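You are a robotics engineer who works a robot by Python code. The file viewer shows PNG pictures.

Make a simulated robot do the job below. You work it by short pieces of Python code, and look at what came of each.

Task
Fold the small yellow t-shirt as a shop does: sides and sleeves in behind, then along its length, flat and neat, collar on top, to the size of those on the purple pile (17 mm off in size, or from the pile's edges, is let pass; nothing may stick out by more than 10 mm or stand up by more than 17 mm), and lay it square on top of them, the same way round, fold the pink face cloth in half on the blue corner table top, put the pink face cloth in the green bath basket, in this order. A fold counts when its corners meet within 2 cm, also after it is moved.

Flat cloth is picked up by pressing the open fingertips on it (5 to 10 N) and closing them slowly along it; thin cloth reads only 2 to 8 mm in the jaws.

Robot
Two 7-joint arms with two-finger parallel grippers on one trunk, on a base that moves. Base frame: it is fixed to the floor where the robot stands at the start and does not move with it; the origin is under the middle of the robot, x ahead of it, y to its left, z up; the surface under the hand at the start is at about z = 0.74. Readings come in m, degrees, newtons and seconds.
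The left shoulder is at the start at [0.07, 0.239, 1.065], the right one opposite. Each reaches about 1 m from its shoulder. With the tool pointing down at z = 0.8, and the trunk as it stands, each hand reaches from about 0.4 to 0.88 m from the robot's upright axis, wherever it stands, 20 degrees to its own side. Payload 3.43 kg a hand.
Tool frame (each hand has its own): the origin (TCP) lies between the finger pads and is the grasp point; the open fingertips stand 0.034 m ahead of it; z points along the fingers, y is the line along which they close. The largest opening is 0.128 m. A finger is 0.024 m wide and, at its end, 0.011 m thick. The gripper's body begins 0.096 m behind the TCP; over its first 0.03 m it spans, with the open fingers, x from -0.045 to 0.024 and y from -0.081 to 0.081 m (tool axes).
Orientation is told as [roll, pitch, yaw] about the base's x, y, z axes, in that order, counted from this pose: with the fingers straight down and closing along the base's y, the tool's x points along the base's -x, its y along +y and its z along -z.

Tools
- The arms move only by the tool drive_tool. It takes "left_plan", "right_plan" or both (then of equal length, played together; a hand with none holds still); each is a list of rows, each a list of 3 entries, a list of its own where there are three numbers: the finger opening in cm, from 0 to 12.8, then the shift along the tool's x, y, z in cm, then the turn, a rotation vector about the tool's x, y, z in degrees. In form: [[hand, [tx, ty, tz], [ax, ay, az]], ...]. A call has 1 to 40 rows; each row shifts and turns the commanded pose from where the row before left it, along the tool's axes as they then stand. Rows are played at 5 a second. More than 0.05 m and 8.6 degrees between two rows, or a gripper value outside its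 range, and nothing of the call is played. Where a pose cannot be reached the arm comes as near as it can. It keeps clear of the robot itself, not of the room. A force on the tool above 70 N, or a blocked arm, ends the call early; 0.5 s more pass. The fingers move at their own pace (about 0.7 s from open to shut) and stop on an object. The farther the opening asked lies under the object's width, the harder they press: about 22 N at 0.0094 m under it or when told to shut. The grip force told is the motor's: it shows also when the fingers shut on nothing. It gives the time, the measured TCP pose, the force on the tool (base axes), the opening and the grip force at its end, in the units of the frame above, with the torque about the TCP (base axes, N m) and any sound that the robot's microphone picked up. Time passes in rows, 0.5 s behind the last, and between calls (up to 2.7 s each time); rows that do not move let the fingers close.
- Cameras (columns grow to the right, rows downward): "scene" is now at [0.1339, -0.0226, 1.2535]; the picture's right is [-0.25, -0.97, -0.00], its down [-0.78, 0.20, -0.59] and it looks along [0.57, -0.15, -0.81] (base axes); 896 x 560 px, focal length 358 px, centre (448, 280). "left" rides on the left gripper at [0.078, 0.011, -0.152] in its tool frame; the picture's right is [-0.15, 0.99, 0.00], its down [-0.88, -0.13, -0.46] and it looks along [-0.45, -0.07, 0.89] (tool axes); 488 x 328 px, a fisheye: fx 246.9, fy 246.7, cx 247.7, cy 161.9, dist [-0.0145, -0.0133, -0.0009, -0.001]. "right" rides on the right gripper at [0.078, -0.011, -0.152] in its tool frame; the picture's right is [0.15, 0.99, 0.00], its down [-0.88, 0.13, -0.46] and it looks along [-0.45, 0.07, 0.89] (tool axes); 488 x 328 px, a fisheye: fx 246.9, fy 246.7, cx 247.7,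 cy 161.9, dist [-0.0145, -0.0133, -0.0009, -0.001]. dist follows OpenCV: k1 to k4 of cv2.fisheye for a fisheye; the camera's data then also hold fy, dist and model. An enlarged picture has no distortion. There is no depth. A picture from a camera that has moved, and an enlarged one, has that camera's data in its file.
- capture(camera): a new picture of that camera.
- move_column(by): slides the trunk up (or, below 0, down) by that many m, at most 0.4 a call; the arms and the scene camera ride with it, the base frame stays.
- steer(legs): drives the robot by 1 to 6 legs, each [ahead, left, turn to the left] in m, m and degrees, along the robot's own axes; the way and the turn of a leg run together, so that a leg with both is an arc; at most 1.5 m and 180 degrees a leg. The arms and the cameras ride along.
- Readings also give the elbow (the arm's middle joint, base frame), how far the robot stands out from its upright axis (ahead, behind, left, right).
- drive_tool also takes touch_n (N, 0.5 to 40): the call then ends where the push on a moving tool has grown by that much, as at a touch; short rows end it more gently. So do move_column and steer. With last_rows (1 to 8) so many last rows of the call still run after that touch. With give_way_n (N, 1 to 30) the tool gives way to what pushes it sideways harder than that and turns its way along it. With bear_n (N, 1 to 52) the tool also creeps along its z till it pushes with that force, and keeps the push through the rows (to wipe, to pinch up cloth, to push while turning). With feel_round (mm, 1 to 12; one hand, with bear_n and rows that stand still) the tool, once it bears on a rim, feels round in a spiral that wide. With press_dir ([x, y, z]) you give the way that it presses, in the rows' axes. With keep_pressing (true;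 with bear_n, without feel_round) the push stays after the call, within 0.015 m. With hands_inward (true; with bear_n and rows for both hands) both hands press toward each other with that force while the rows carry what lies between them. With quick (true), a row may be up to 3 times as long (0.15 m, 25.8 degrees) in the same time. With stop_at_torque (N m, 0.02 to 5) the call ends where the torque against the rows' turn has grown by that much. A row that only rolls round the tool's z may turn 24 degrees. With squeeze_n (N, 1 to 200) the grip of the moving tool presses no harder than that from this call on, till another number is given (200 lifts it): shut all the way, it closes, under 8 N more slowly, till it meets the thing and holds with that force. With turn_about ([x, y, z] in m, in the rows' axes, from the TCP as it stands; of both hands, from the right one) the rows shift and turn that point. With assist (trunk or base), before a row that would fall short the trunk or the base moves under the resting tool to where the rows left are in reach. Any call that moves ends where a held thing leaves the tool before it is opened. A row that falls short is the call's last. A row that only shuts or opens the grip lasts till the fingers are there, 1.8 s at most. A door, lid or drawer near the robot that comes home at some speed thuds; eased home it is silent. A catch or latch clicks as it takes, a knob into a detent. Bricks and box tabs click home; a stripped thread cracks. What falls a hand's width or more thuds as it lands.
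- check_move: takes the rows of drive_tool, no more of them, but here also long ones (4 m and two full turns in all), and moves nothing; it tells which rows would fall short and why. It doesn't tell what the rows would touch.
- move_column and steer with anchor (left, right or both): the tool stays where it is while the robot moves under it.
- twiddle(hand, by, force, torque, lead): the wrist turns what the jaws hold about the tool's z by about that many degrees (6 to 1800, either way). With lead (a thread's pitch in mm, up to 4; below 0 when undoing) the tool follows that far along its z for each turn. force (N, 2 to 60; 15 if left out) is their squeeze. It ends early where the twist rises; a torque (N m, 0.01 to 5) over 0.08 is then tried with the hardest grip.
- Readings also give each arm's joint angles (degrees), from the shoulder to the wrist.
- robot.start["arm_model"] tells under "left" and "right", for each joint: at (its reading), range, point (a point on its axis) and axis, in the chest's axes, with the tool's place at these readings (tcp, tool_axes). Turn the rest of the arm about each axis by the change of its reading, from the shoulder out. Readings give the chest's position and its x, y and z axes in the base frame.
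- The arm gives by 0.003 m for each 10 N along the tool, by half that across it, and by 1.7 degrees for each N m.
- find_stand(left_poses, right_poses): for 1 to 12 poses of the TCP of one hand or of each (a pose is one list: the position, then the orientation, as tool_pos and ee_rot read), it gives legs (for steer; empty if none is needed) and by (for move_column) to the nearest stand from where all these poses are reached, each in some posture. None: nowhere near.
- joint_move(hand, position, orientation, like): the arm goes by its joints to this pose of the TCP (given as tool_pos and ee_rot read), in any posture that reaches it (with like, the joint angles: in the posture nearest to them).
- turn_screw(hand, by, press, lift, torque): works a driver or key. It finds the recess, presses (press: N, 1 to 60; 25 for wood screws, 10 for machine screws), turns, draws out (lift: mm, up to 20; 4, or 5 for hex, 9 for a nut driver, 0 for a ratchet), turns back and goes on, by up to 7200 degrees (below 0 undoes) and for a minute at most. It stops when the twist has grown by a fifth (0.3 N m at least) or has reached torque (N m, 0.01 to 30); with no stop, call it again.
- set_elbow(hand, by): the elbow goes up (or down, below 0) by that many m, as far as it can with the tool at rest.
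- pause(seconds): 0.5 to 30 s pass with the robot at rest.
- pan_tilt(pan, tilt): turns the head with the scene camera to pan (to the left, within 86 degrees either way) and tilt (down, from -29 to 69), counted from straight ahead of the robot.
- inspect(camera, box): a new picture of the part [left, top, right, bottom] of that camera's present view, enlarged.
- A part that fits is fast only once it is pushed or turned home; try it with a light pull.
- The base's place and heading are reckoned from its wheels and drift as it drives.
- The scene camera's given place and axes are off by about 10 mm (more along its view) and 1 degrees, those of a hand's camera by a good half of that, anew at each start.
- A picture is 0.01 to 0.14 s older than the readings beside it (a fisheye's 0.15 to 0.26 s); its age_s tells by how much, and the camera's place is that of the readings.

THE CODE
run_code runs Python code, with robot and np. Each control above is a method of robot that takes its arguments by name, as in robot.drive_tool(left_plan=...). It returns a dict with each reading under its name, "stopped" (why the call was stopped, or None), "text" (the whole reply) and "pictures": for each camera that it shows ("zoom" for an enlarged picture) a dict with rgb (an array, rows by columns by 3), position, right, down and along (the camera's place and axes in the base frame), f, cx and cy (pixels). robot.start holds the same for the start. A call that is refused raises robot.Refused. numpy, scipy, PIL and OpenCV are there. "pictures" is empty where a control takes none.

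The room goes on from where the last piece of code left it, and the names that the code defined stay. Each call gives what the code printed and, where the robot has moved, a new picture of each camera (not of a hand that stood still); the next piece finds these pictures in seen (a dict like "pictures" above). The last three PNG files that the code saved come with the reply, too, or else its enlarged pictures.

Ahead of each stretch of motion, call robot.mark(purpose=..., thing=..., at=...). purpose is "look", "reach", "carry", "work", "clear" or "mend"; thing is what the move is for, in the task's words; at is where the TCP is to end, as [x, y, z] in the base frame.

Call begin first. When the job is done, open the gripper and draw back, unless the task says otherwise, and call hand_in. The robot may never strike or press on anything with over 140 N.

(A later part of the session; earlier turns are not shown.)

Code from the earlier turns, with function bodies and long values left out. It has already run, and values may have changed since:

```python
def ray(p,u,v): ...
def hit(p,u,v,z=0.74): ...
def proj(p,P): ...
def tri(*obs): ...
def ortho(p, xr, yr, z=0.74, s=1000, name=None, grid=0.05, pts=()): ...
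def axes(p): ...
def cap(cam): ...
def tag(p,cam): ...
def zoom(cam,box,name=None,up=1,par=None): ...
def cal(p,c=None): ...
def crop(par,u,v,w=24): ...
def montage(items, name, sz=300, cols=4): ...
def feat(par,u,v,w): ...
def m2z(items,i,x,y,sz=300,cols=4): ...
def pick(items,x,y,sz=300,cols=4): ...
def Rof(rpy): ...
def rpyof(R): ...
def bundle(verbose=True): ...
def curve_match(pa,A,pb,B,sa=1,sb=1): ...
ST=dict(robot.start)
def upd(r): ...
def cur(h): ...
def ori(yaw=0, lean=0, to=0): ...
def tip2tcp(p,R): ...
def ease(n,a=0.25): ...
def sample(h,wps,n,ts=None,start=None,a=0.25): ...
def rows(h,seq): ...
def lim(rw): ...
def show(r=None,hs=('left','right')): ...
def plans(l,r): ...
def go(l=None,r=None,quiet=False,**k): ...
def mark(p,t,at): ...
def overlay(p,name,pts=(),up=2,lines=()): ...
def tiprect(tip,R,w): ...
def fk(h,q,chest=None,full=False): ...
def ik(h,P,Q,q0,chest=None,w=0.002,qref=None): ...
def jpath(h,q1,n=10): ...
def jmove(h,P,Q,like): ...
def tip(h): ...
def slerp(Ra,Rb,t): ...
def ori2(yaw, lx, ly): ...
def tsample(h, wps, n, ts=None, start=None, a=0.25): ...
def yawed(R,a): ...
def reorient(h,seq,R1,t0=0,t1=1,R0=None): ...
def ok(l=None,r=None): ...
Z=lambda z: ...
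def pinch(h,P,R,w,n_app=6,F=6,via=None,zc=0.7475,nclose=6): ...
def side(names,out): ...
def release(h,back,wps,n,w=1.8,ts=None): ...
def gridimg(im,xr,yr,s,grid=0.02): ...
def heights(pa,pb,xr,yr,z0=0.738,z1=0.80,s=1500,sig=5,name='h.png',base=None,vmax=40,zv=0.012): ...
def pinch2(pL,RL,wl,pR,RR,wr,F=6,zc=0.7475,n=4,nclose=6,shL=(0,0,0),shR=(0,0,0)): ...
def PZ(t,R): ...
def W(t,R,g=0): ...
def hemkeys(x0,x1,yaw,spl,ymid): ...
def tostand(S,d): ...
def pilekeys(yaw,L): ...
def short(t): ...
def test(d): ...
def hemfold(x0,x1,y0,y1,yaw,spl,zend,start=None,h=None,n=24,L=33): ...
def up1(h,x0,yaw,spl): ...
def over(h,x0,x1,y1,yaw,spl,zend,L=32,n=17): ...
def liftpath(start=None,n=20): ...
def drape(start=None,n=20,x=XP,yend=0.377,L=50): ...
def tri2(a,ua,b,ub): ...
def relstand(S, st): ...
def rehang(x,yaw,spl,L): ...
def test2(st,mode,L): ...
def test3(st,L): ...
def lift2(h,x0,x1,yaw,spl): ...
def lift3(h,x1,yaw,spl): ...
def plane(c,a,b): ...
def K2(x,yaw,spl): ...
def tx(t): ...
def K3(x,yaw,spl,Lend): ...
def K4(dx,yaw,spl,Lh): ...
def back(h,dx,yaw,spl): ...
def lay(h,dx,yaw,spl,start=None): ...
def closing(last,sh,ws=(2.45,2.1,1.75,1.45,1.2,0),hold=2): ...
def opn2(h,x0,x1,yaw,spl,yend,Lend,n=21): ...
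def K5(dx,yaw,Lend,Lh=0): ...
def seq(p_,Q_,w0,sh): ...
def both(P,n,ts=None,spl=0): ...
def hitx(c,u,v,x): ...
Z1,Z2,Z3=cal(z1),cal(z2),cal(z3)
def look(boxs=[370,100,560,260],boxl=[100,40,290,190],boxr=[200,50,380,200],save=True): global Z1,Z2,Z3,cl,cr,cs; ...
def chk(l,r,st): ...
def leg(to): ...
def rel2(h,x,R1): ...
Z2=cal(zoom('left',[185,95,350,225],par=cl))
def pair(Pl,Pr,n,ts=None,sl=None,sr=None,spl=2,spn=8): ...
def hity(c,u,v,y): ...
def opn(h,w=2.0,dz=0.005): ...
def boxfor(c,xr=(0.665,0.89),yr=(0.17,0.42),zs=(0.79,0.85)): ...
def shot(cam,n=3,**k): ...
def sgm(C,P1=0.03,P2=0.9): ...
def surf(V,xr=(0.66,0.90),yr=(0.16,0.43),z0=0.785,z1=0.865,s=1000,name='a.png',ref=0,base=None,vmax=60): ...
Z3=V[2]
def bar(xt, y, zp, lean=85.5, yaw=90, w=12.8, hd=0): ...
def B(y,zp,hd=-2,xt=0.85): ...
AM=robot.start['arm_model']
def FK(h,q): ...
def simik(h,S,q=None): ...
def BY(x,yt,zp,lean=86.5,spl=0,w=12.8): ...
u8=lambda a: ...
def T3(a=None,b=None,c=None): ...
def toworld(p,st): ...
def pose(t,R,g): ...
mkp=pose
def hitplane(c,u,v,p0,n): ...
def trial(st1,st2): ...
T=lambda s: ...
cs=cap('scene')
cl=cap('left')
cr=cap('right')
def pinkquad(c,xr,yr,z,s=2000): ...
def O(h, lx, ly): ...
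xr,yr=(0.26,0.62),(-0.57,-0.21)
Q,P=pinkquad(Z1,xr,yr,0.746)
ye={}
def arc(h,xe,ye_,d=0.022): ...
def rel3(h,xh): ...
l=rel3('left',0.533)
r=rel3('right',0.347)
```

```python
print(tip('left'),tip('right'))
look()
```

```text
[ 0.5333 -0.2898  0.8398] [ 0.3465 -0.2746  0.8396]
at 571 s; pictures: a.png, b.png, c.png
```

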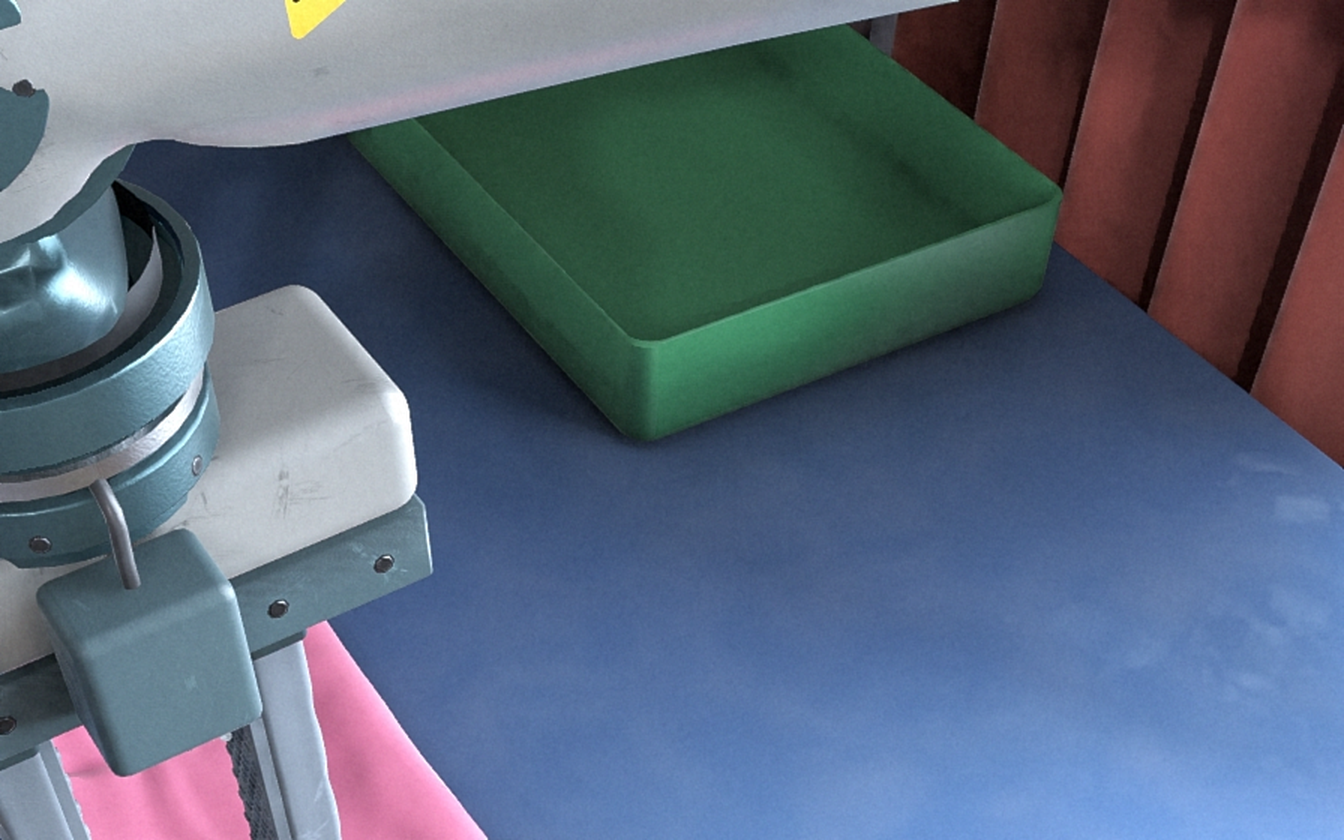

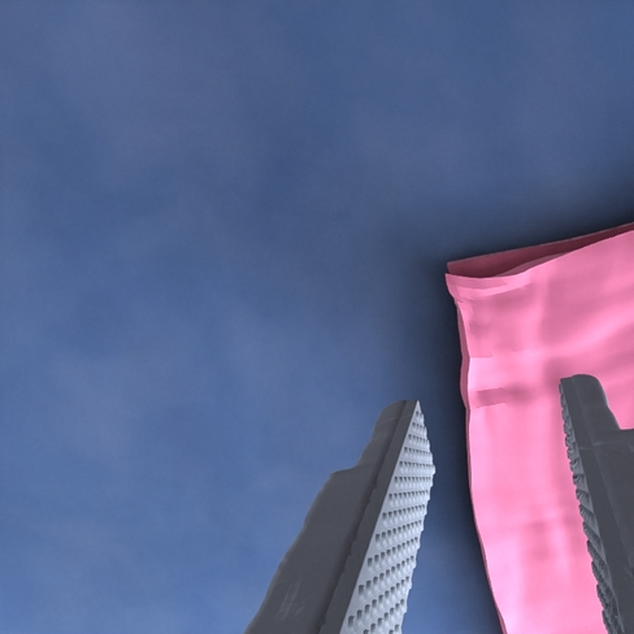

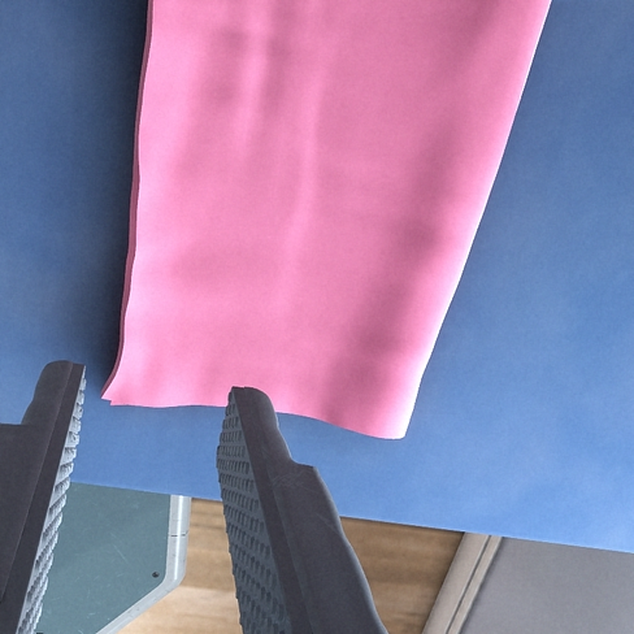

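```python
from PIL import Image
Image.fromarray(cs['rgb']).resize((1344,840)).save('s.png')
Image.fromarray(cl['rgb']).resize((976,656)).save('l.png')
Image.fromarray(cr['rgb']).resize((976,656)).save('r.png')
print([k for k in ST.keys()])
print(ST['robot x, y, heading'])
```

```text
['stopped', 'text', 'time', 'left_tool_pos', 'left_ee_rot', 'left_contact_force', 'left_ft_torque', 'left_gripper_width', 'left_grasp_force', 'left_joint angles', 'left_elbow', 'right_tool_pos', 'right_ee_rot', 'right_contact_force', 'right_ft_torque', 'right_gripper_width', 'right_grasp_force', 'right_joint angles', 'right_elbow', 'trunk travel left (down, up)', 'robot x, y, heading', 'stands out', 'chest position', 'chest axes', 'head pan, tilt', 'pictures', 'arm_model', "left joints allow a turn about the tool's z of", 'left_mean force', 'right_mean force', "right joints allow a turn about the tool's z of", 'the left forearm leant on something, up to 52 N', 'stops so far', 'stopped in row 17 (left hand)', 'left hand out of reach, approached as far as the arm can', 'the left forearm leant on something, up to 15 N', 'the left forearm leant on something, up to 10 N']
[-0.0539, -0.1084, -42.2]
at 571 s; pictures: s.png, l.png, r.png
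```

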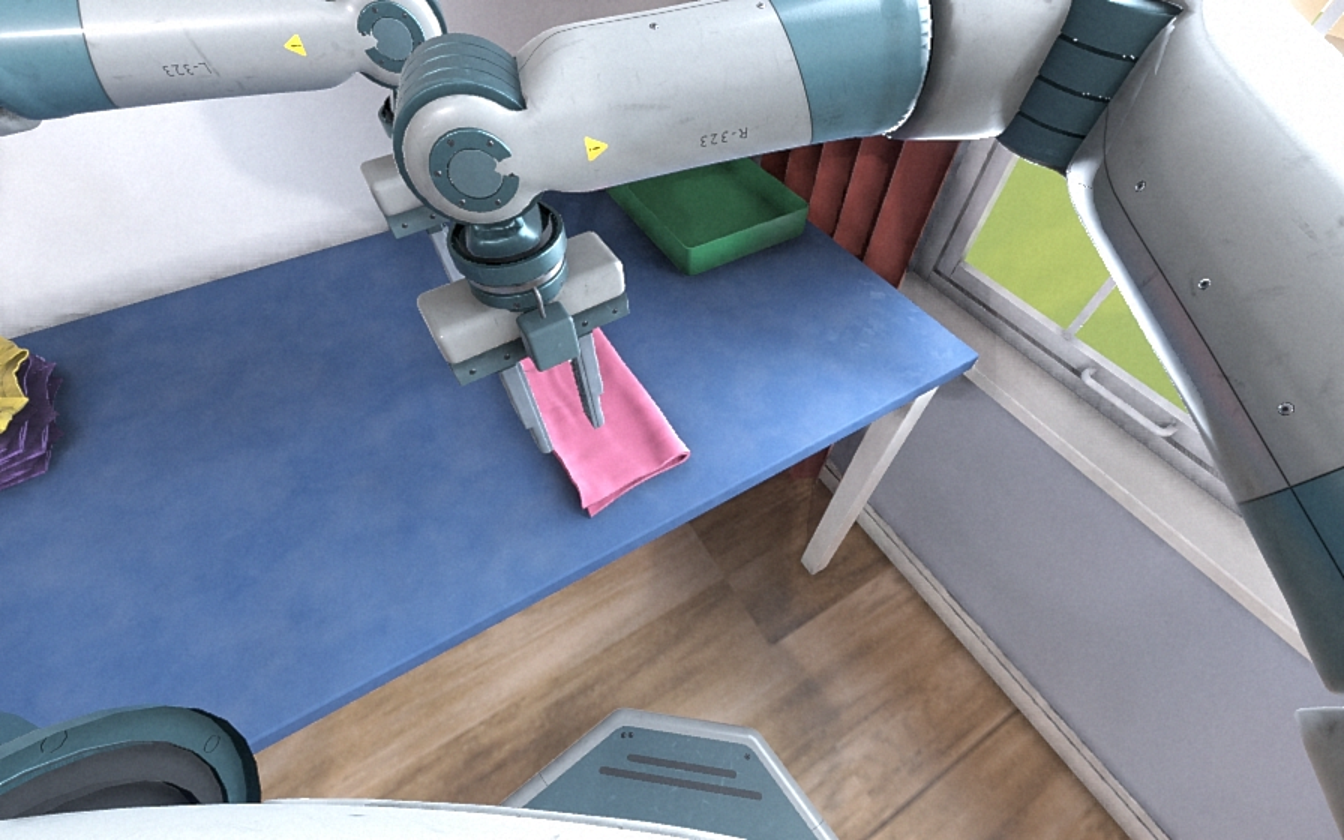

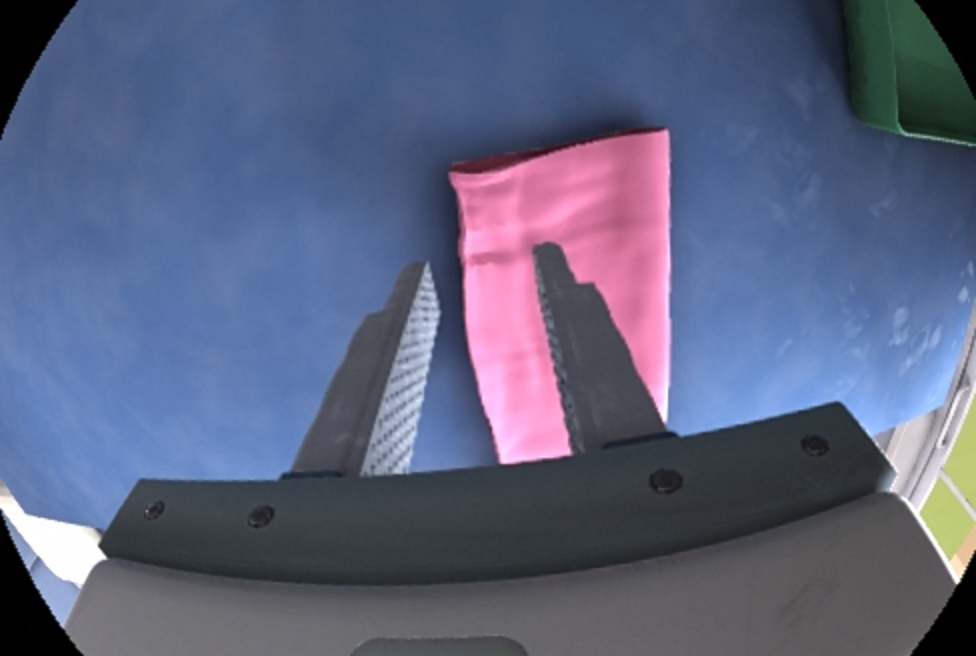

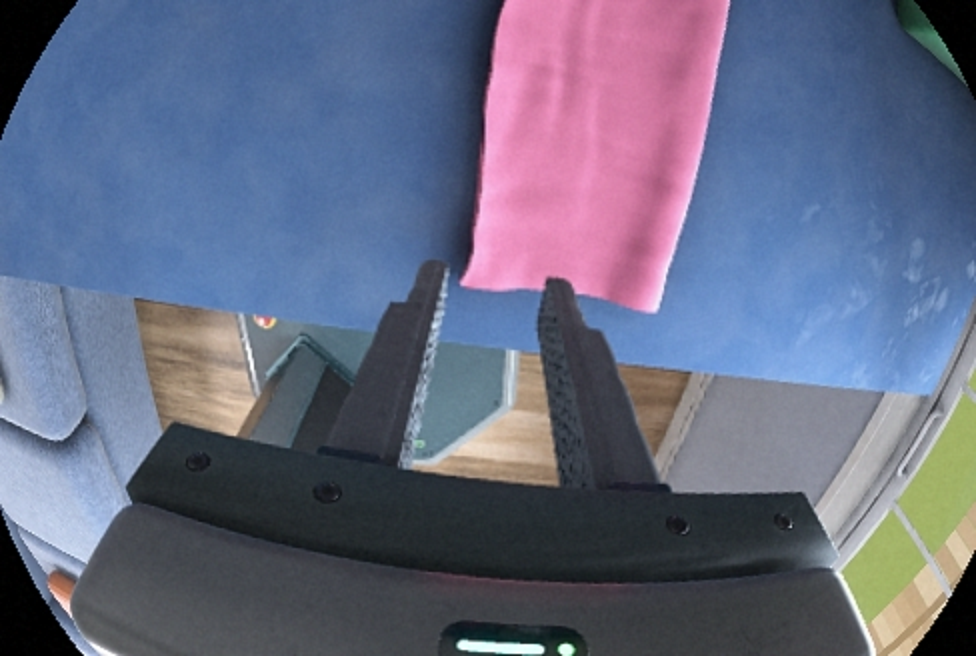

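```python
CL=cal(cl);CR=cal(cr);CS=cal(cs)
a=ortho(Z2,(0.48,0.60),(-0.34,-0.24),0.747,5000,'a.png',grid=0.02)
b=ortho(Z3,(0.29,0.41),(-0.33,-0.23),0.747,5000,'b.png',grid=0.02)
# basket rim corners from scene zoom
for n,(u,v) in dict(NL=(648,343),NR=(1060,194),L2=(412,120),R2=(850,27)).items():
    print(n,hit(Z1,u/1.5,v/1.5,0.79).round(4))
for n,(u,v) in dict(NLb=(645,441),NRb=(1040,295)).items():
    print(n,hit(Z1,u/1.5,v/1.5,0.742).round(4))
Zb=cal(zoom('left',[400,0,488,90],'c.png',up=1,par=cl))
```

```text
NL [ 0.5654 -0.5691  0.79  ]
NR [ 0.5523 -0.7774  0.79  ]
L2 [ 0.7573 -0.5764  0.79  ]
R2 [ 0.7121 -0.7915  0.79  ]
NLb [ 0.5655 -0.5697  0.742 ]
NRb [ 0.5499 -0.7766  0.742 ]
at 571 s; pictures: a.png, b.png, c.png
```

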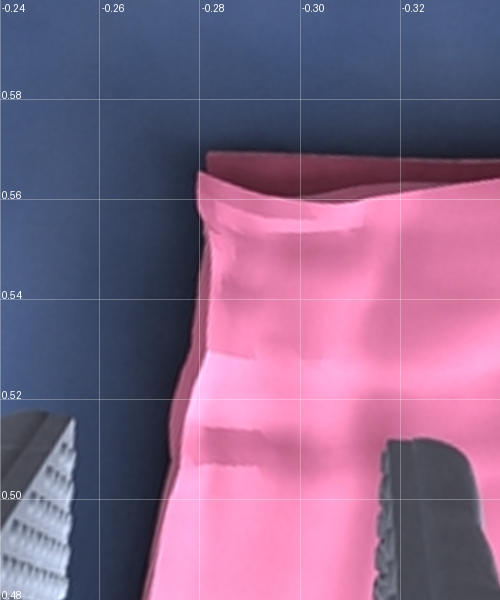

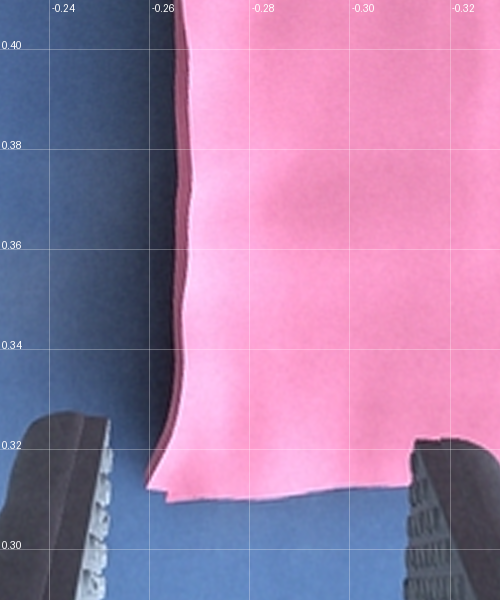

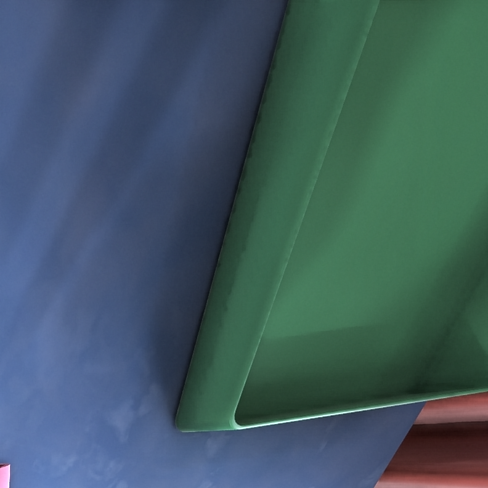

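```python
H=('left','right')
W=4.0
G={'left':np.array([0.533,-0.280-0.0165,0.750]),'right':np.array([0.3465,-0.265-0.0165,0.750])}
dn={h:tsample(h,[(G[h]+[0,0,0.02],O(h,0,-4),W),(G[h],O(h,0,-4),W)],7) for h in H}
print(ok(dn['left'],dn['right']))
st2=(0.075,-0.26,-42.2)
x0,y0,h0=ST['robot x, y, heading'];dS=np.array([st2[0]-x0,st2[1]-y0,0]);print(dS,leg(st2))
B={'left':np.array([0.811,-0.70,0.95]),'right':np.array([0.624,-0.688,0.95])}
for h in H: print(h,B[h]-dS)
up={h:tsample(h,[(G[h]+[0,-0.03,0.05],O(h,0,-4),0),(G[h]+[0,-0.09,0.135],O(h,0,-2),0),(B[h]-dS,O(h,5,0),0)],14,start=dn[h][-1]) for h in H}
print(ok(dn['left']+up['left'],dn['right']+up['right']))
for h in H:
    r=simik(h,dn[h]+up[h]);print(h,[ (np.round(x[1][3],2).tolist()) for x in r[::4]],r[-1][0].round(0),r[-1][1][3].round(3),max(x[2] for x in r))
print(ST['stands out'])
```

```text
{'left_plan': (np.float64(1.57), np.float64(0.39)), 'right_plan': (np.float64(1.57), np.float64(0.41))} every row is in reach
True
[ 0.1289 -0.1516  0.    ] [0.1973, -0.0257, 0.0]
left [ 0.6821 -0.5484  0.95  ]
right [ 0.4951 -0.5364  0.95  ]
{'left_plan': (np.float64(3.92), np.float64(0.8)), 'right_plan': (np.float64(3.94), np.float64(0.8))} left hand would fall short: row 21 (row 21: the arm is stretched; short by 0.006 m and 0.0 degrees; the last pose is in reach with the trunk moved by 0.1 m; with assist the robot looks for a place from which the rows are in reach)
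False
left [[0.59, 0.05, 1.11], [0.59, 0.05, 1.08], [0.59, 0.04, 1.09], [0.58, -0.04, 1.14], [0.54, -0.14, 1.17], [0.45, -0.28, 1.15]] [102.  -1. -97.  15. -85.  96.  53.] [ 0.448 -0.281  1.154] 0.005124372030787554
right [[0.19, -0.56, 1.13], [0.2, -0.56, 1.1], [0.19, -0.57, 1.1], [0.14, -0.63, 1.16], [0.11, -0.65, 1.17], [0.15, -0.61, 1.17]] [103.   5. -88.  65. -81.  93.  22.] [ 0.147 -0.613  1.167] 0.00011590740569490753
[0.64, 0.3, 0.62, 0.3]
at 571 s; pictures: scene
```

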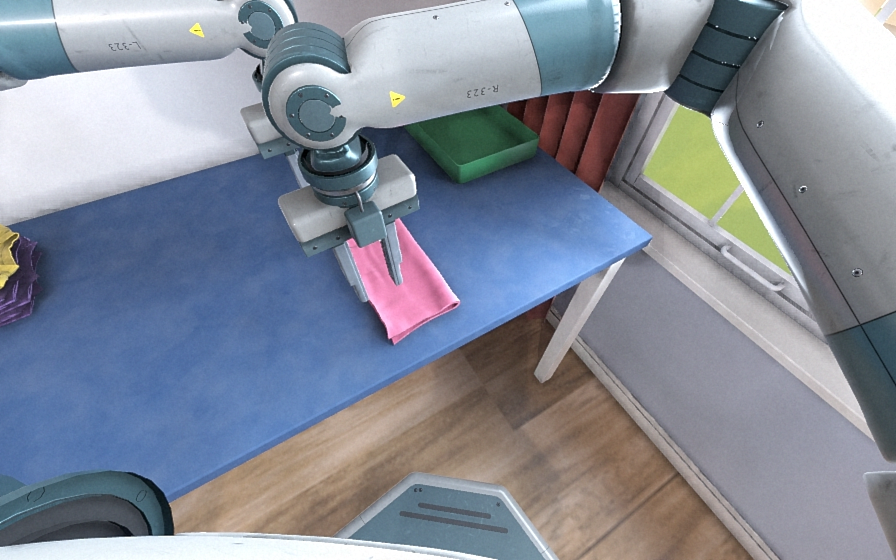

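```python
def margin(h,t,R,st):
    S=relstand([mkp(np.array(t,float),R,0)],st)
    p,Q,g=S[0]
    # path from the present pose
    rr=sample(h,[(p,Q,0)],15)
    r=simik(h,rr);q,P,e=r[-1]
    return q.round(0),toworld(P[3],st).round(3),round(e,4)
for st in [(0.075,-0.26,-42.2),(0.075,-0.29,-42.2)]:
  for lx in (8,12):
    for t,ly in [((0.811,-0.70,0.94),0),((0.811,-0.745,0.875),-5),((0.811,-0.70,0.81),-10),((0.811,-0.65,0.765),-15)]:
        print(st,lx,t,margin('left',t,O('left',lx,ly),st))
        t2=np.array(t)+[-0.187,0.0105,0]
        print('      R',margin('right',t2,O('right',lx,ly),st))
```

```text
(0.075, -0.26, -42.2) 8 (0.811, -0.7, 0.94) (array([102.,   3., -98.,  24., -86.,  94.,  59.]), array([ 0.594, -0.416,  1.153]), np.float64(0.0001))
      R (array([102.,   8., -88.,  70., -83.,  90.,  24.]), array([ 0.264, -0.779,  1.159]), np.float64(0.0001))
(0.075, -0.26, -42.2) 8 (0.811, -0.745, 0.875) (array([ 96.,  -7., -96.,   4., -86.,  86.,  50.]), array([ 0.544, -0.469,  1.106]), np.float64(0.0028))
      R (array([ 99.,   9., -93.,  71., -89.,  85.,  23.]), array([ 0.26 , -0.791,  1.131]), np.float64(0.0001))
(0.075, -0.26, -42.2) 8 (0.811, -0.7, 0.81) (array([ 93.,  18., -96.,  52., -90.,  76.,  75.]), array([ 0.667, -0.332,  1.085]), np.float64(0.0002))
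      R (array([ 96.,   6., -99.,  78., -95.,  82.,  33.]), array([ 0.28 , -0.774,  1.109]), np.float64(0.0001))
(0.075, -0.26, -42.2) 8 (0.811, -0.65, 0.765) (array([ 90.,  29., -97.,  70., -94.,  68.,  82.]), array([ 0.701, -0.251,  1.06 ]), np.float64(0.0001))
      R (array([  95.,   -0., -104.,   81., -100.,   81.,   43.]), array([ 0.309, -0.742,  1.095]), np.float64(0.0001))
(0.075, -0.26, -42.2) 12 (0.811, -0.7, 0.94) (array([103.,   7., -98.,  35., -88.,  92.,  66.]), array([ 0.614, -0.393,  1.158]), np.float64(0.0))
      R (array([102.,  10., -87.,  76., -85.,  86.,  27.]), array([ 0.25 , -0.793,  1.157]), np.float64(0.0001))
(0.075, -0.26, -42.2) 12 (0.811, -0.745, 0.875) (array([ 97.,   2., -97.,  28., -89.,  83.,  65.]), array([ 0.598, -0.421,  1.116]), np.float64(0.0))
      R (array([ 98.,  12., -93.,  76., -91.,  82.,  25.]), array([ 0.245, -0.804,  1.129]), np.float64(0.0001))
(0.075, -0.26, -42.2) 12 (0.811, -0.7, 0.81) (array([ 93.,  19., -98.,  57., -94.,  74.,  80.]), array([ 0.67 , -0.325,  1.088]), np.float64(0.0001))
      R (array([ 96.,   8., -99.,  82., -98.,  79.,  36.]), array([ 0.268, -0.787,  1.108]), np.float64(0.0001))
(0.075, -0.26, -42.2) 12 (0.811, -0.65, 0.765) (array([ 90.,  30., -98.,  74., -99.,  67.,  87.]), array([ 0.702, -0.248,  1.063]), np.float64(0.0001))
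      R (array([  95.,    2., -104.,   85., -104.,   78.,   46.]), array([ 0.299, -0.754,  1.096]), np.float64(0.0001))
(0.075, -0.29, -42.2) 8 (0.811, -0.7, 0.94) (array([103.,  12., -98.,  41., -85.,  94.,  67.]), array([ 0.636, -0.392,  1.161]), np.float64(0.0))
      R (array([102.,   6., -88.,  73., -83.,  90.,  28.]), array([ 0.271, -0.801,  1.161]), np.float64(0.0001))
(0.075, -0.29, -42.2) 8 (0.811, -0.745, 0.875) (array([ 98.,   9., -97.,  36., -87.,  85.,  67.]), array([ 0.628, -0.416,  1.12 ]), np.float64(0.0))
      R (array([ 99.,   8., -93.,  74., -89.,  86.,  27.]), array([ 0.266, -0.814,  1.133]), np.float64(0.0001))
(0.075, -0.29, -42.2) 8 (0.811, -0.7, 0.81) (array([ 93.,  23., -97.,  61., -90.,  76.,  78.]), array([ 0.684, -0.326,  1.088]), np.float64(0.0001))
      R (array([ 96.,   4., -99.,  79., -95.,  82.,  37.]), array([ 0.29 , -0.794,  1.111]), np.float64(0.0001))
(0.075, -0.29, -42.2) 8 (0.811, -0.65, 0.765) (array([ 90.,  34., -97.,  76., -95.,  67.,  83.]), array([ 0.71 , -0.25 ,  1.062]), np.float64(0.0001))
      R (array([  95.,   -3., -104.,   81., -100.,   82.,   46.]), array([ 0.32 , -0.757,  1.097]), np.float64(0.0001))
(0.075, -0.29, -42.2) 12 (0.811, -0.7, 0.94) (array([104.,  13., -98.,  48., -88.,  92.,  72.]), array([ 0.643, -0.38 ,  1.165]), np.float64(0.0))
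      R (array([102.,   9., -87.,  78., -85.,  86.,  31.]), array([ 0.258, -0.815,  1.159]), np.float64(0.0001))
(0.075, -0.29, -42.2) 12 (0.811, -0.745, 0.875) (array([ 98.,  11., -98.,  44., -90.,  83.,  73.]), array([ 0.637, -0.403,  1.123]), np.float64(0.0))
      R (array([ 99.,  10., -93.,  79., -92.,  82.,  29.]), array([ 0.253, -0.827,  1.132]), np.float64(0.0001))
(0.075, -0.29, -42.2) 12 (0.811, -0.7, 0.81) (array([ 94.,  24., -98.,  65., -95.,  74.,  83.]), array([ 0.686, -0.321,  1.091]), np.float64(0.0001))
      R (array([ 96.,   6., -99.,  84., -98.,  79.,  40.]), array([ 0.278, -0.806,  1.111]), np.float64(0.0001))
(0.075, -0.29, -42.2) 12 (0.811, -0.65, 0.765) (array([  90.,   34.,  -98.,   79., -100.,   67.,   89.]), array([ 0.71 , -0.247,  1.064]), np.float64(0.0))
      R (array([  95.,   -1., -104.,   86., -103.,   79.,   49.]), array([ 0.311, -0.769,  1.098]), np.float64(0.0))
at 571 s; pictures: none, as the robot has not moved
```

```python
for st in [(0.075,-0.24,-42.2),(0.075,-0.25,-42.2),(0.07,-0.24,-48),(0.065,-0.23,-52),(0.06,-0.22,-56)]:
    out=[]
    for t,ly in [((0.76,-0.60,0.94),0),((0.805,-0.70,0.93),0),((0.811,-0.745,0.875),-5),((0.811,-0.65,0.765),-15)]:
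        a=margin('left',t,O('left',12,ly),st)
        t2=np.array(t)+[-0.187,0.0105,0]
        b=margin('right',t2,O('right',3,ly),st)
        out.append((int(a[0][3]),a[2].item(),b[1][:2].tolist(),int(b[0][1]),b[2].item()))
    print(st,out)
print(AM['right']['range'])
```

```text
(0.075, -0.24, -42.2) [(73, 0.0001, [0.266, -0.754], 7, 0.0), (27, 0.0, [0.274, -0.75], 6, 0.0001), (16, 0.0053, [0.276, -0.755], 6, 0.0002), (70, 0.0001, [0.315, -0.714], -2, 0.0001)]
(0.075, -0.25, -42.2) [(75, 0.0001, [0.27, -0.76], 6, 0.0), (34, 0.0, [0.276, -0.758], 6, 0.0001), (18, 0.0, [0.277, -0.763], 6, 0.0001), (72, 0.0001, [0.318, -0.72], -2, 0.0001)]
(0.07, -0.24, -48) [(79, 0.0, [0.253, -0.728], -1, 0.0), (42, 0.0, [0.27, -0.714], -4, 0.0002), (34, 0.0, [0.274, -0.716], -4, 0.0), (76, 0.0001, [0.302, -0.684], -10, 0.0001)]
(0.065, -0.23, -52) [(80, 0.0, [0.242, -0.7], -7, 0.0001), (46, 0.0, [0.27, -0.67], -12, 0.0), (38, 0.0, [0.276, -0.669], -13, 0.0), (77, 0.0001, [0.29, -0.652], -16, 0.0001)]
(0.06, -0.22, -56) [(82, 0.0, [0.233, -0.669], -13, 0.0001), (49, 0.0002, [0.271, -0.619], -21, 0.0042), (41, 0.0, [0.279, -0.616], -22, 0.0063), (79, 0.0001, [0.282, -0.615], -23, 0.0002)]
[[-66.0, 170.0], [-23.0, 147.0], [-147.0, 147.0], [2.0, 144.0], [-164.0, 164.0], [-115.0, 115.0], [-172.0, 172.0]]
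at 571 s; pictures: none, as the robot has not moved
```

```python
dn={h:tsample(h,[(G[h]+[0,0,0.02],O(h,0,-4),W),(G[h],O(h,0,-4),W)],6) for h in H}
if ok(dn['left'],dn['right']):
    mark('reach','pink face cloth',dn['right'][-1][0])
    go(dn['left'],dn['right'])
    look(boxs=[330,180,480,350],boxl=[170,60,330,200],boxr=[170,60,330,200])
    print(tip('left'),tip('right'))
```

```text
{'left_plan': (np.float64(1.83), np.float64(0.45)), 'right_plan': (np.float64(1.83), np.float64(0.47))} every row is in reach
left [0.5333, -0.2949, 0.7844] [3.9, 0.2, 176.7] w 0.0403 g 0.0 F [-0.6, 0.1, 0.2] q [93.1, 49.8, -101.4, 113.6, -93.1, 77.2, 102.7]
right [0.3462, -0.2794, 0.7844] [3.6, -0.1, 176.7] w 0.0395 g 0.0 F [-0.3, -0.3, 0.1] q [93.0, -5.0, -99.8, 107.3, -91.4, 83.0, 73.4]
t 572.8 chest [-0.0487, -0.107, 1.0668]
[ 0.5333 -0.2972  0.7505] [ 0.346  -0.2815  0.7505]
at 573 s; pictures: scene, right, left, a.png, b.png, c.png
```

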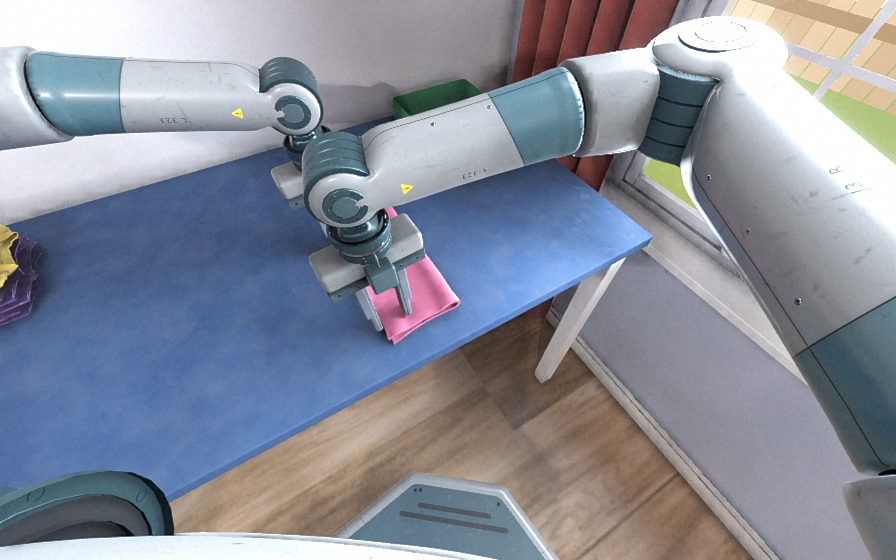

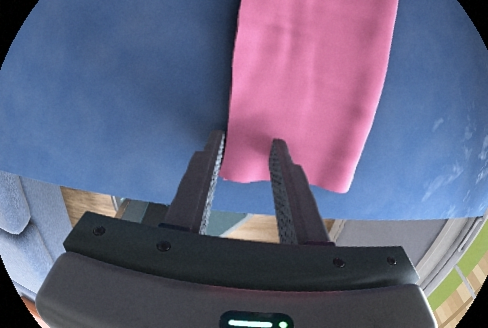

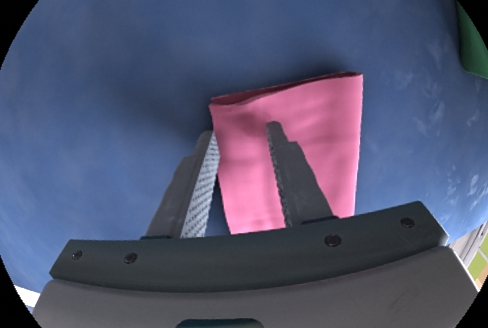

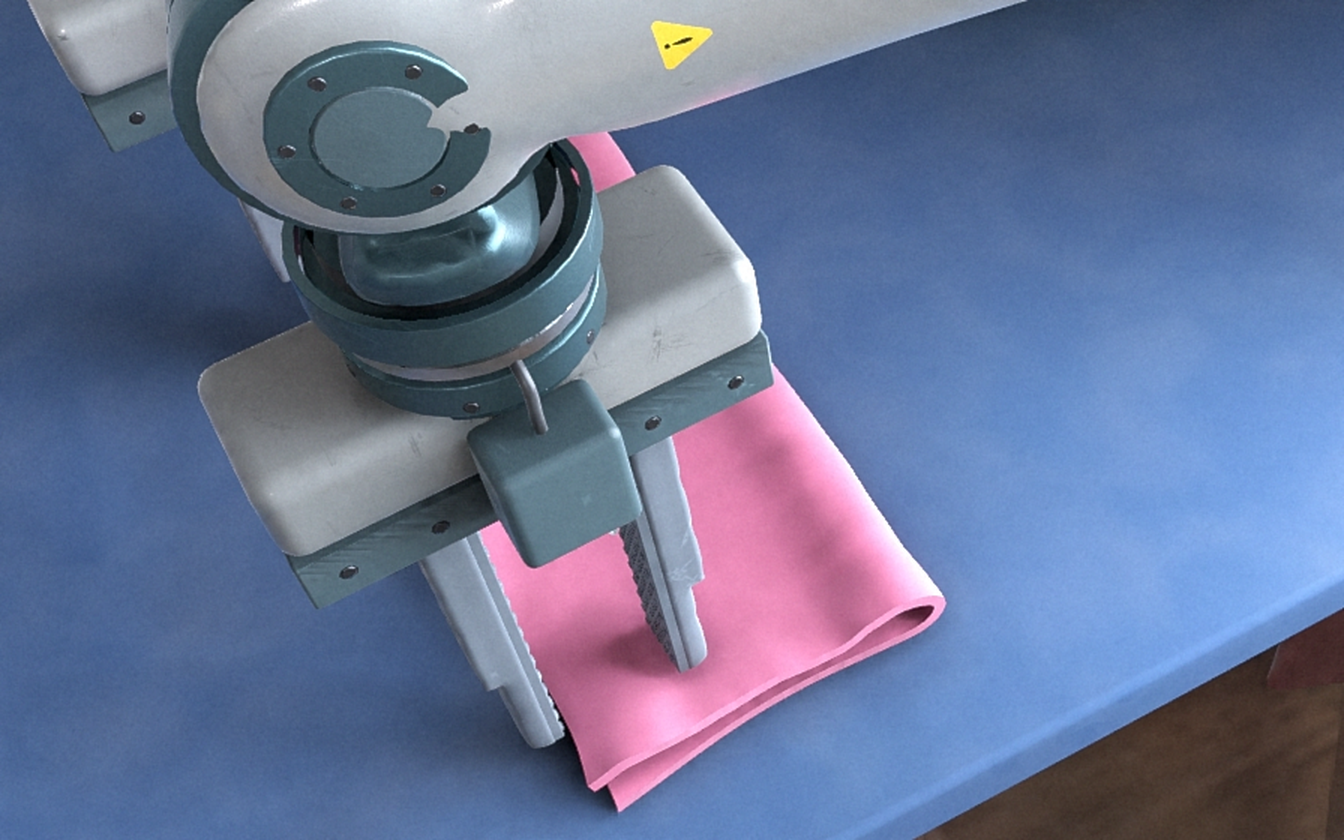

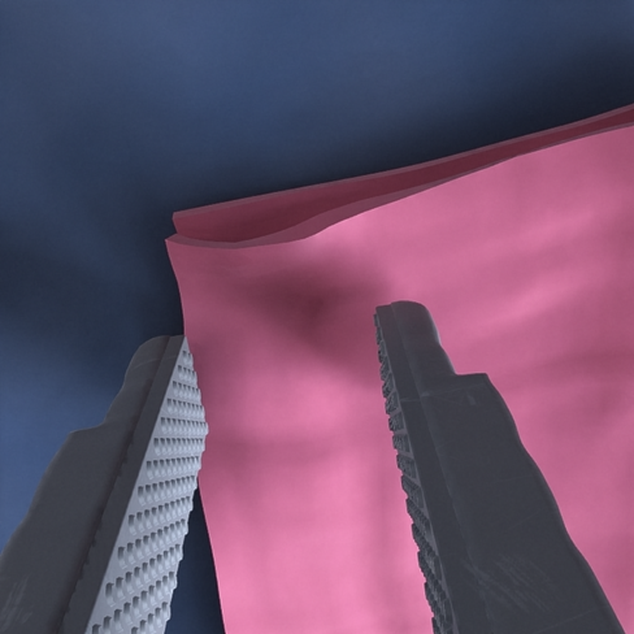

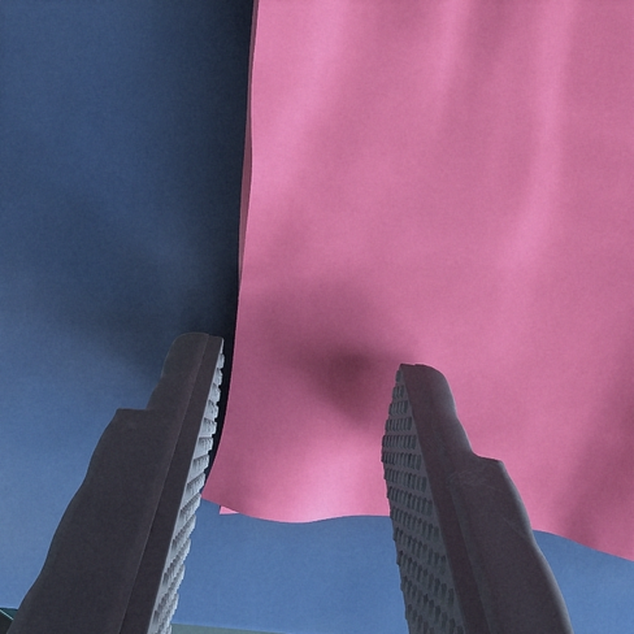

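```python
pl={h:[(*cur(h),W)]*3+closing((*cur(h),W),[0,-0.010,0],ws=(3.5,3.0,2.5,2.1,1.7,1.3,0),hold=2) for h in H}
mark('reach','pink face cloth',pl['right'][-1][0]-[0,0,0.006])
go(pl['left'],pl['right'],bear_n=6)
look(boxs=[330,180,480,350],boxl=[170,60,330,200],boxr=[170,60,330,200])
print(tip('left'),tip('right'))
```

```text
left [0.533, -0.304, 0.7801] [4.1, 0.3, 176.7] w 0.01 g 21.4 F [-0.6, 1.5, 6.4] q [92.3, 48.7, -101.2, 112.4, -93.6, 76.7, 102.8]
right [0.3467, -0.2883, 0.7796] [3.7, 0.1, 176.7] w 0.0095 g 21.5 F [0.2, 1.5, 5.5] q [92.6, -4.0, -100.3, 107.3, -92.1, 82.7, 72.5]
t 575.7 chest [-0.0496, -0.1063, 1.0669]
[ 0.533  -0.3064  0.7462] [ 0.3466 -0.2905  0.7457]
at 576 s; pictures: scene, right, left, a.png, b.png, c.png
```

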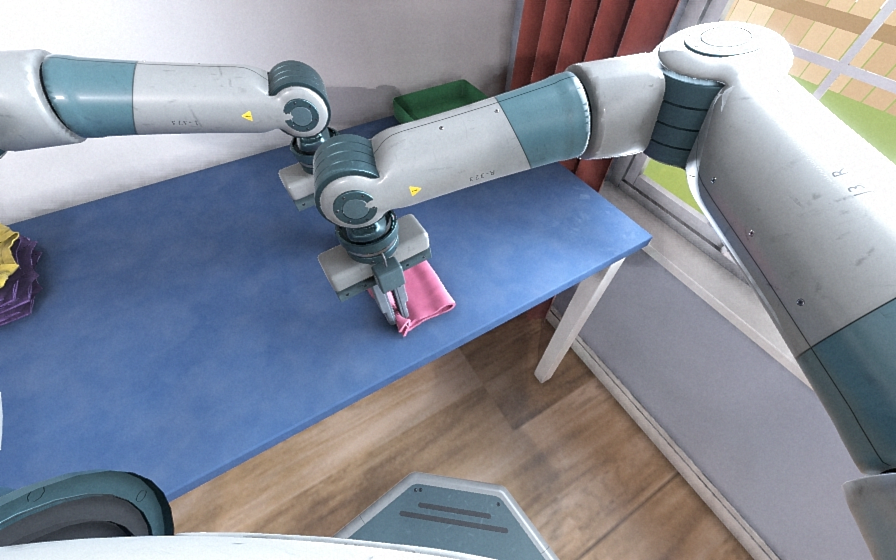

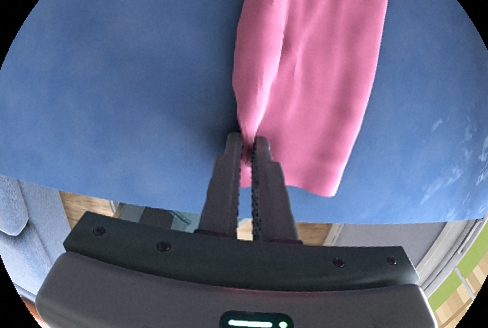

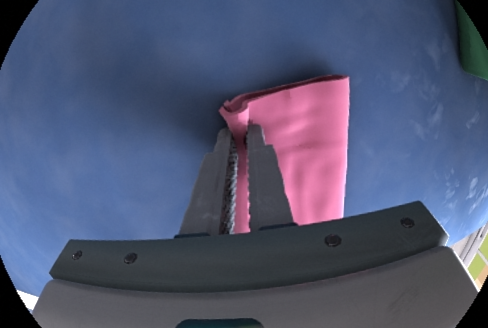

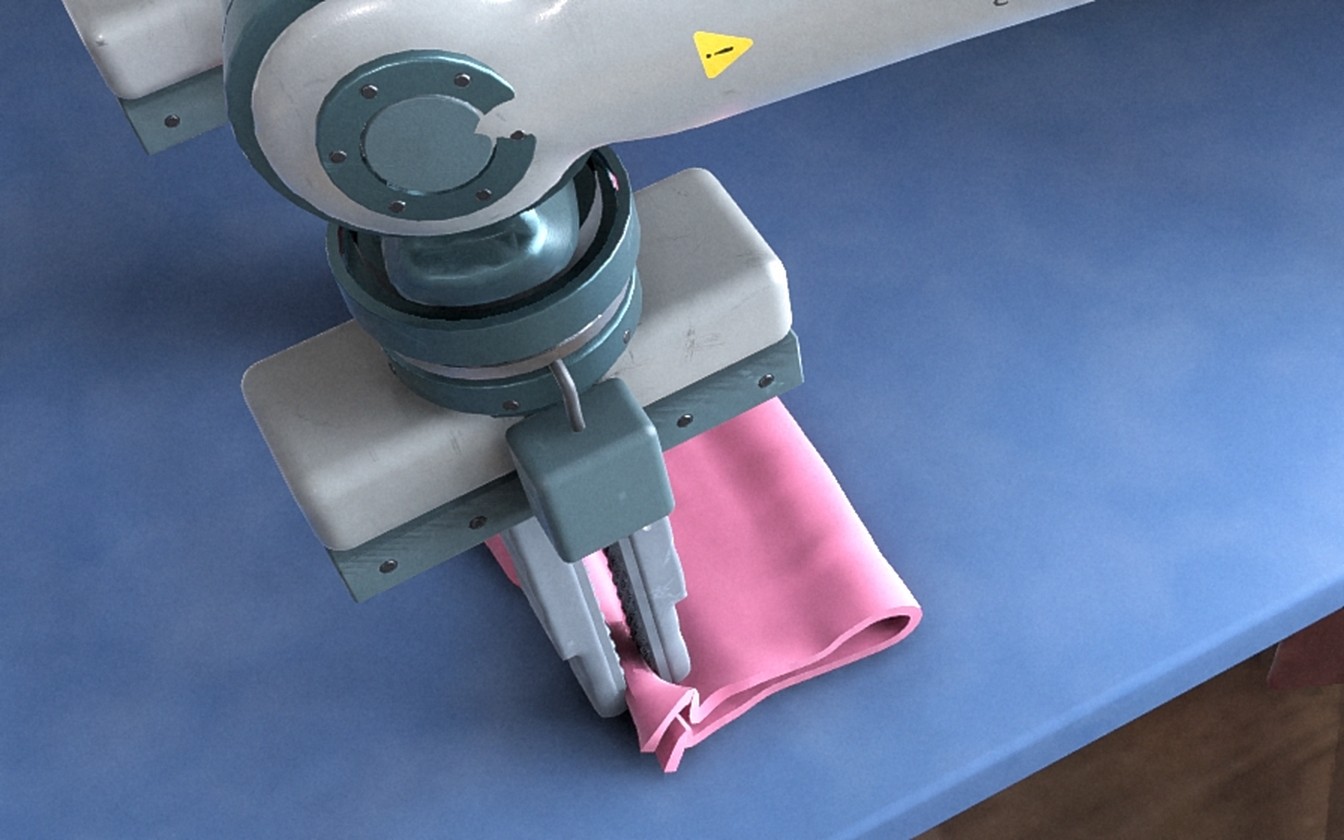

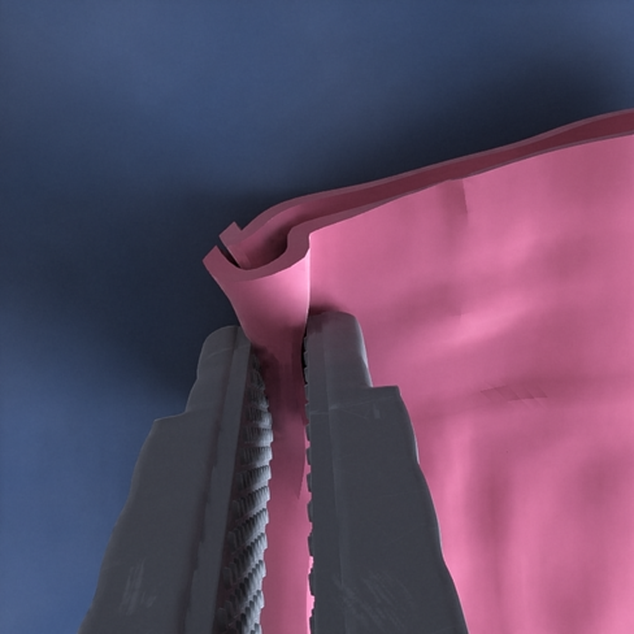

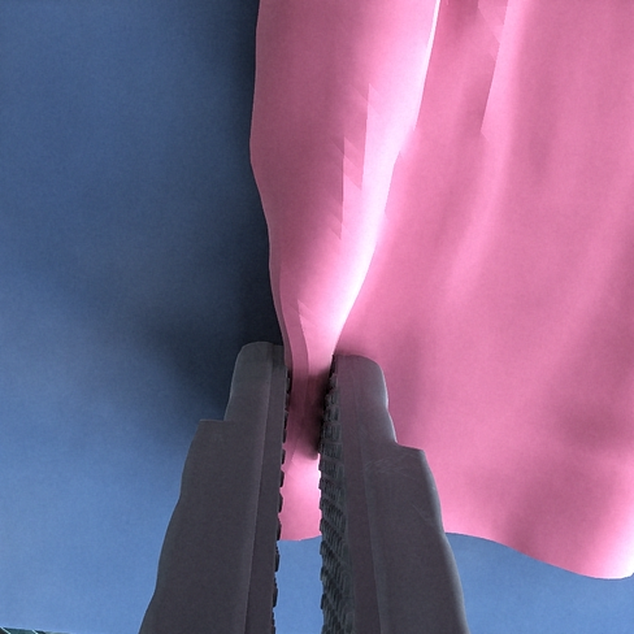

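```python
st2=(0.066,-0.24,-48.0)
def fromworld(t,R,st): 
    p,Q,g=relstand([mkp(np.array(t,float),R,0)],st)[0];return p+0.034*Q[:,2],Q
D=tip('left')-tip('right');print(D,np.linalg.norm(D),np.degrees(np.arctan2(D[1],D[0])))
Ld=np.linalg.norm(D[:2]);u=np.array([np.cos(np.radians(-4)),np.sin(np.radians(-4)),0])
mid=np.array([0.625,-0.60,0.92])
Wt={'left':mid+u*Ld/2,'right':mid-u*Ld/2};LX={'left':6,'right':2}
up={}
for h in H:
    t,Q=fromworld(Wt[h],O(h,LX[h],0),st2);print(h,t.round(3))
    t0=tip(h)
    up[h]=tsample(h,[(t0+[0,-0.008,0.03],O(h,0,-4),0),(t0+[0.003,-0.035,0.09],O(h,0,-3),0),(t,Q,0)],12,ts=[0.2,0.52,1])
print([round(float(np.linalg.norm((a[0]+0.034*a[1][:,2])-(b[0]+0.034*b[1][:,2]))),4) for a,b in zip(up['left'],up['right'])])
print(ok(up['left'],up['right']),leg(st2))
for h in H:
    r=simik(h,up[h]);print(h,r[-1][0].round(0),r[-1][1][3].round(3),toworld(r[-1][1][3],st2).round(3),max(x[2] for x in r))
```

```text
[ 0.1864 -0.0159  0.0005] 0.1870858069931529 -4.88862756546292
left [ 0.632 -0.407  0.92 ]
right [ 0.445 -0.413  0.92 ]
[0.1871, 0.1871, 0.1871, 0.1871, 0.1871, 0.1871, 0.187, 0.1869, 0.1868, 0.1868, 0.187, 0.1871]
{'left_plan': (np.float64(3.35), np.float64(1.9)), 'right_plan': (np.float64(3.67), np.float64(1.46))} every row is in reach
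True [0.1778, -0.008, -5.8]
left [105.  32. -98.  79. -83.  93.  91.] [ 0.568 -0.073  1.163] [ 0.688 -0.268  1.163] 0.00011787479717077543
right [102.   3. -88.  84. -79.  92.  37.] [ 0.157 -0.602  1.162] [ 0.225 -0.753  1.162] 0.00010491954995677713
at 576 s; pictures: scene
```

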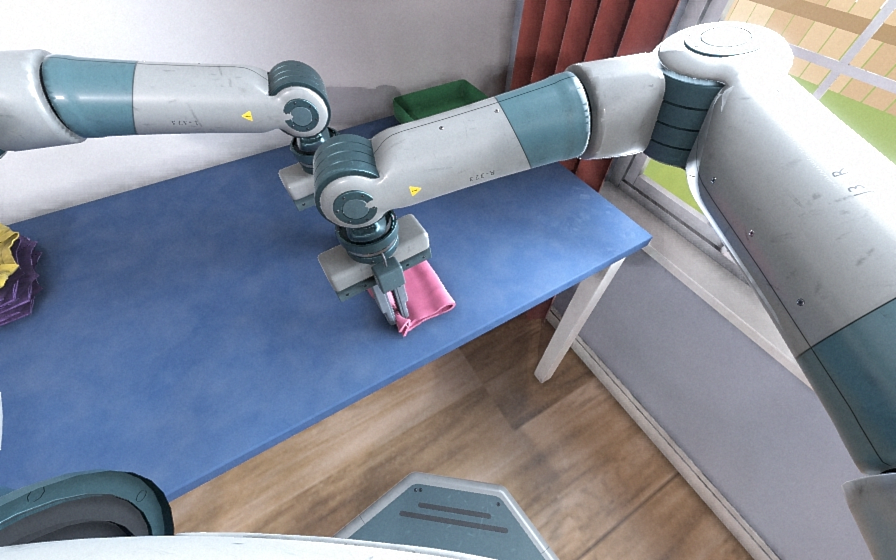

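```python
mark('carry','pink face cloth',up['right'][-1][0])
go(up['left'],up['right'])
look(boxs=[330,110,560,300],boxl=[150,40,380,220],boxr=[150,40,380,220])
print(tip('left'),tip('right'))
```

```text
left [0.6291, -0.4081, 0.9507] [0.0, 5.9, -177.3] w 0.0095 g 19.8 F [-1.7, -0.5, -0.2] q [105.1, 32.4, -96.9, 80.6, -83.8, 93.5, 92.2]
right [0.444, -0.415, 0.9517] [0.2, 1.7, -177.6] w 0.0092 g 20.9 F [0.6, -0.3, -0.9] q [102.4, 3.1, -87.8, 84.9, -79.4, 92.6, 37.8]
t 579.3 chest [-0.0486, -0.108, 1.0673]
[ 0.6326 -0.4079  0.9169] [ 0.445  -0.4151  0.9177]
at 580 s; pictures: scene, right, left, a.png, b.png, c.png
```

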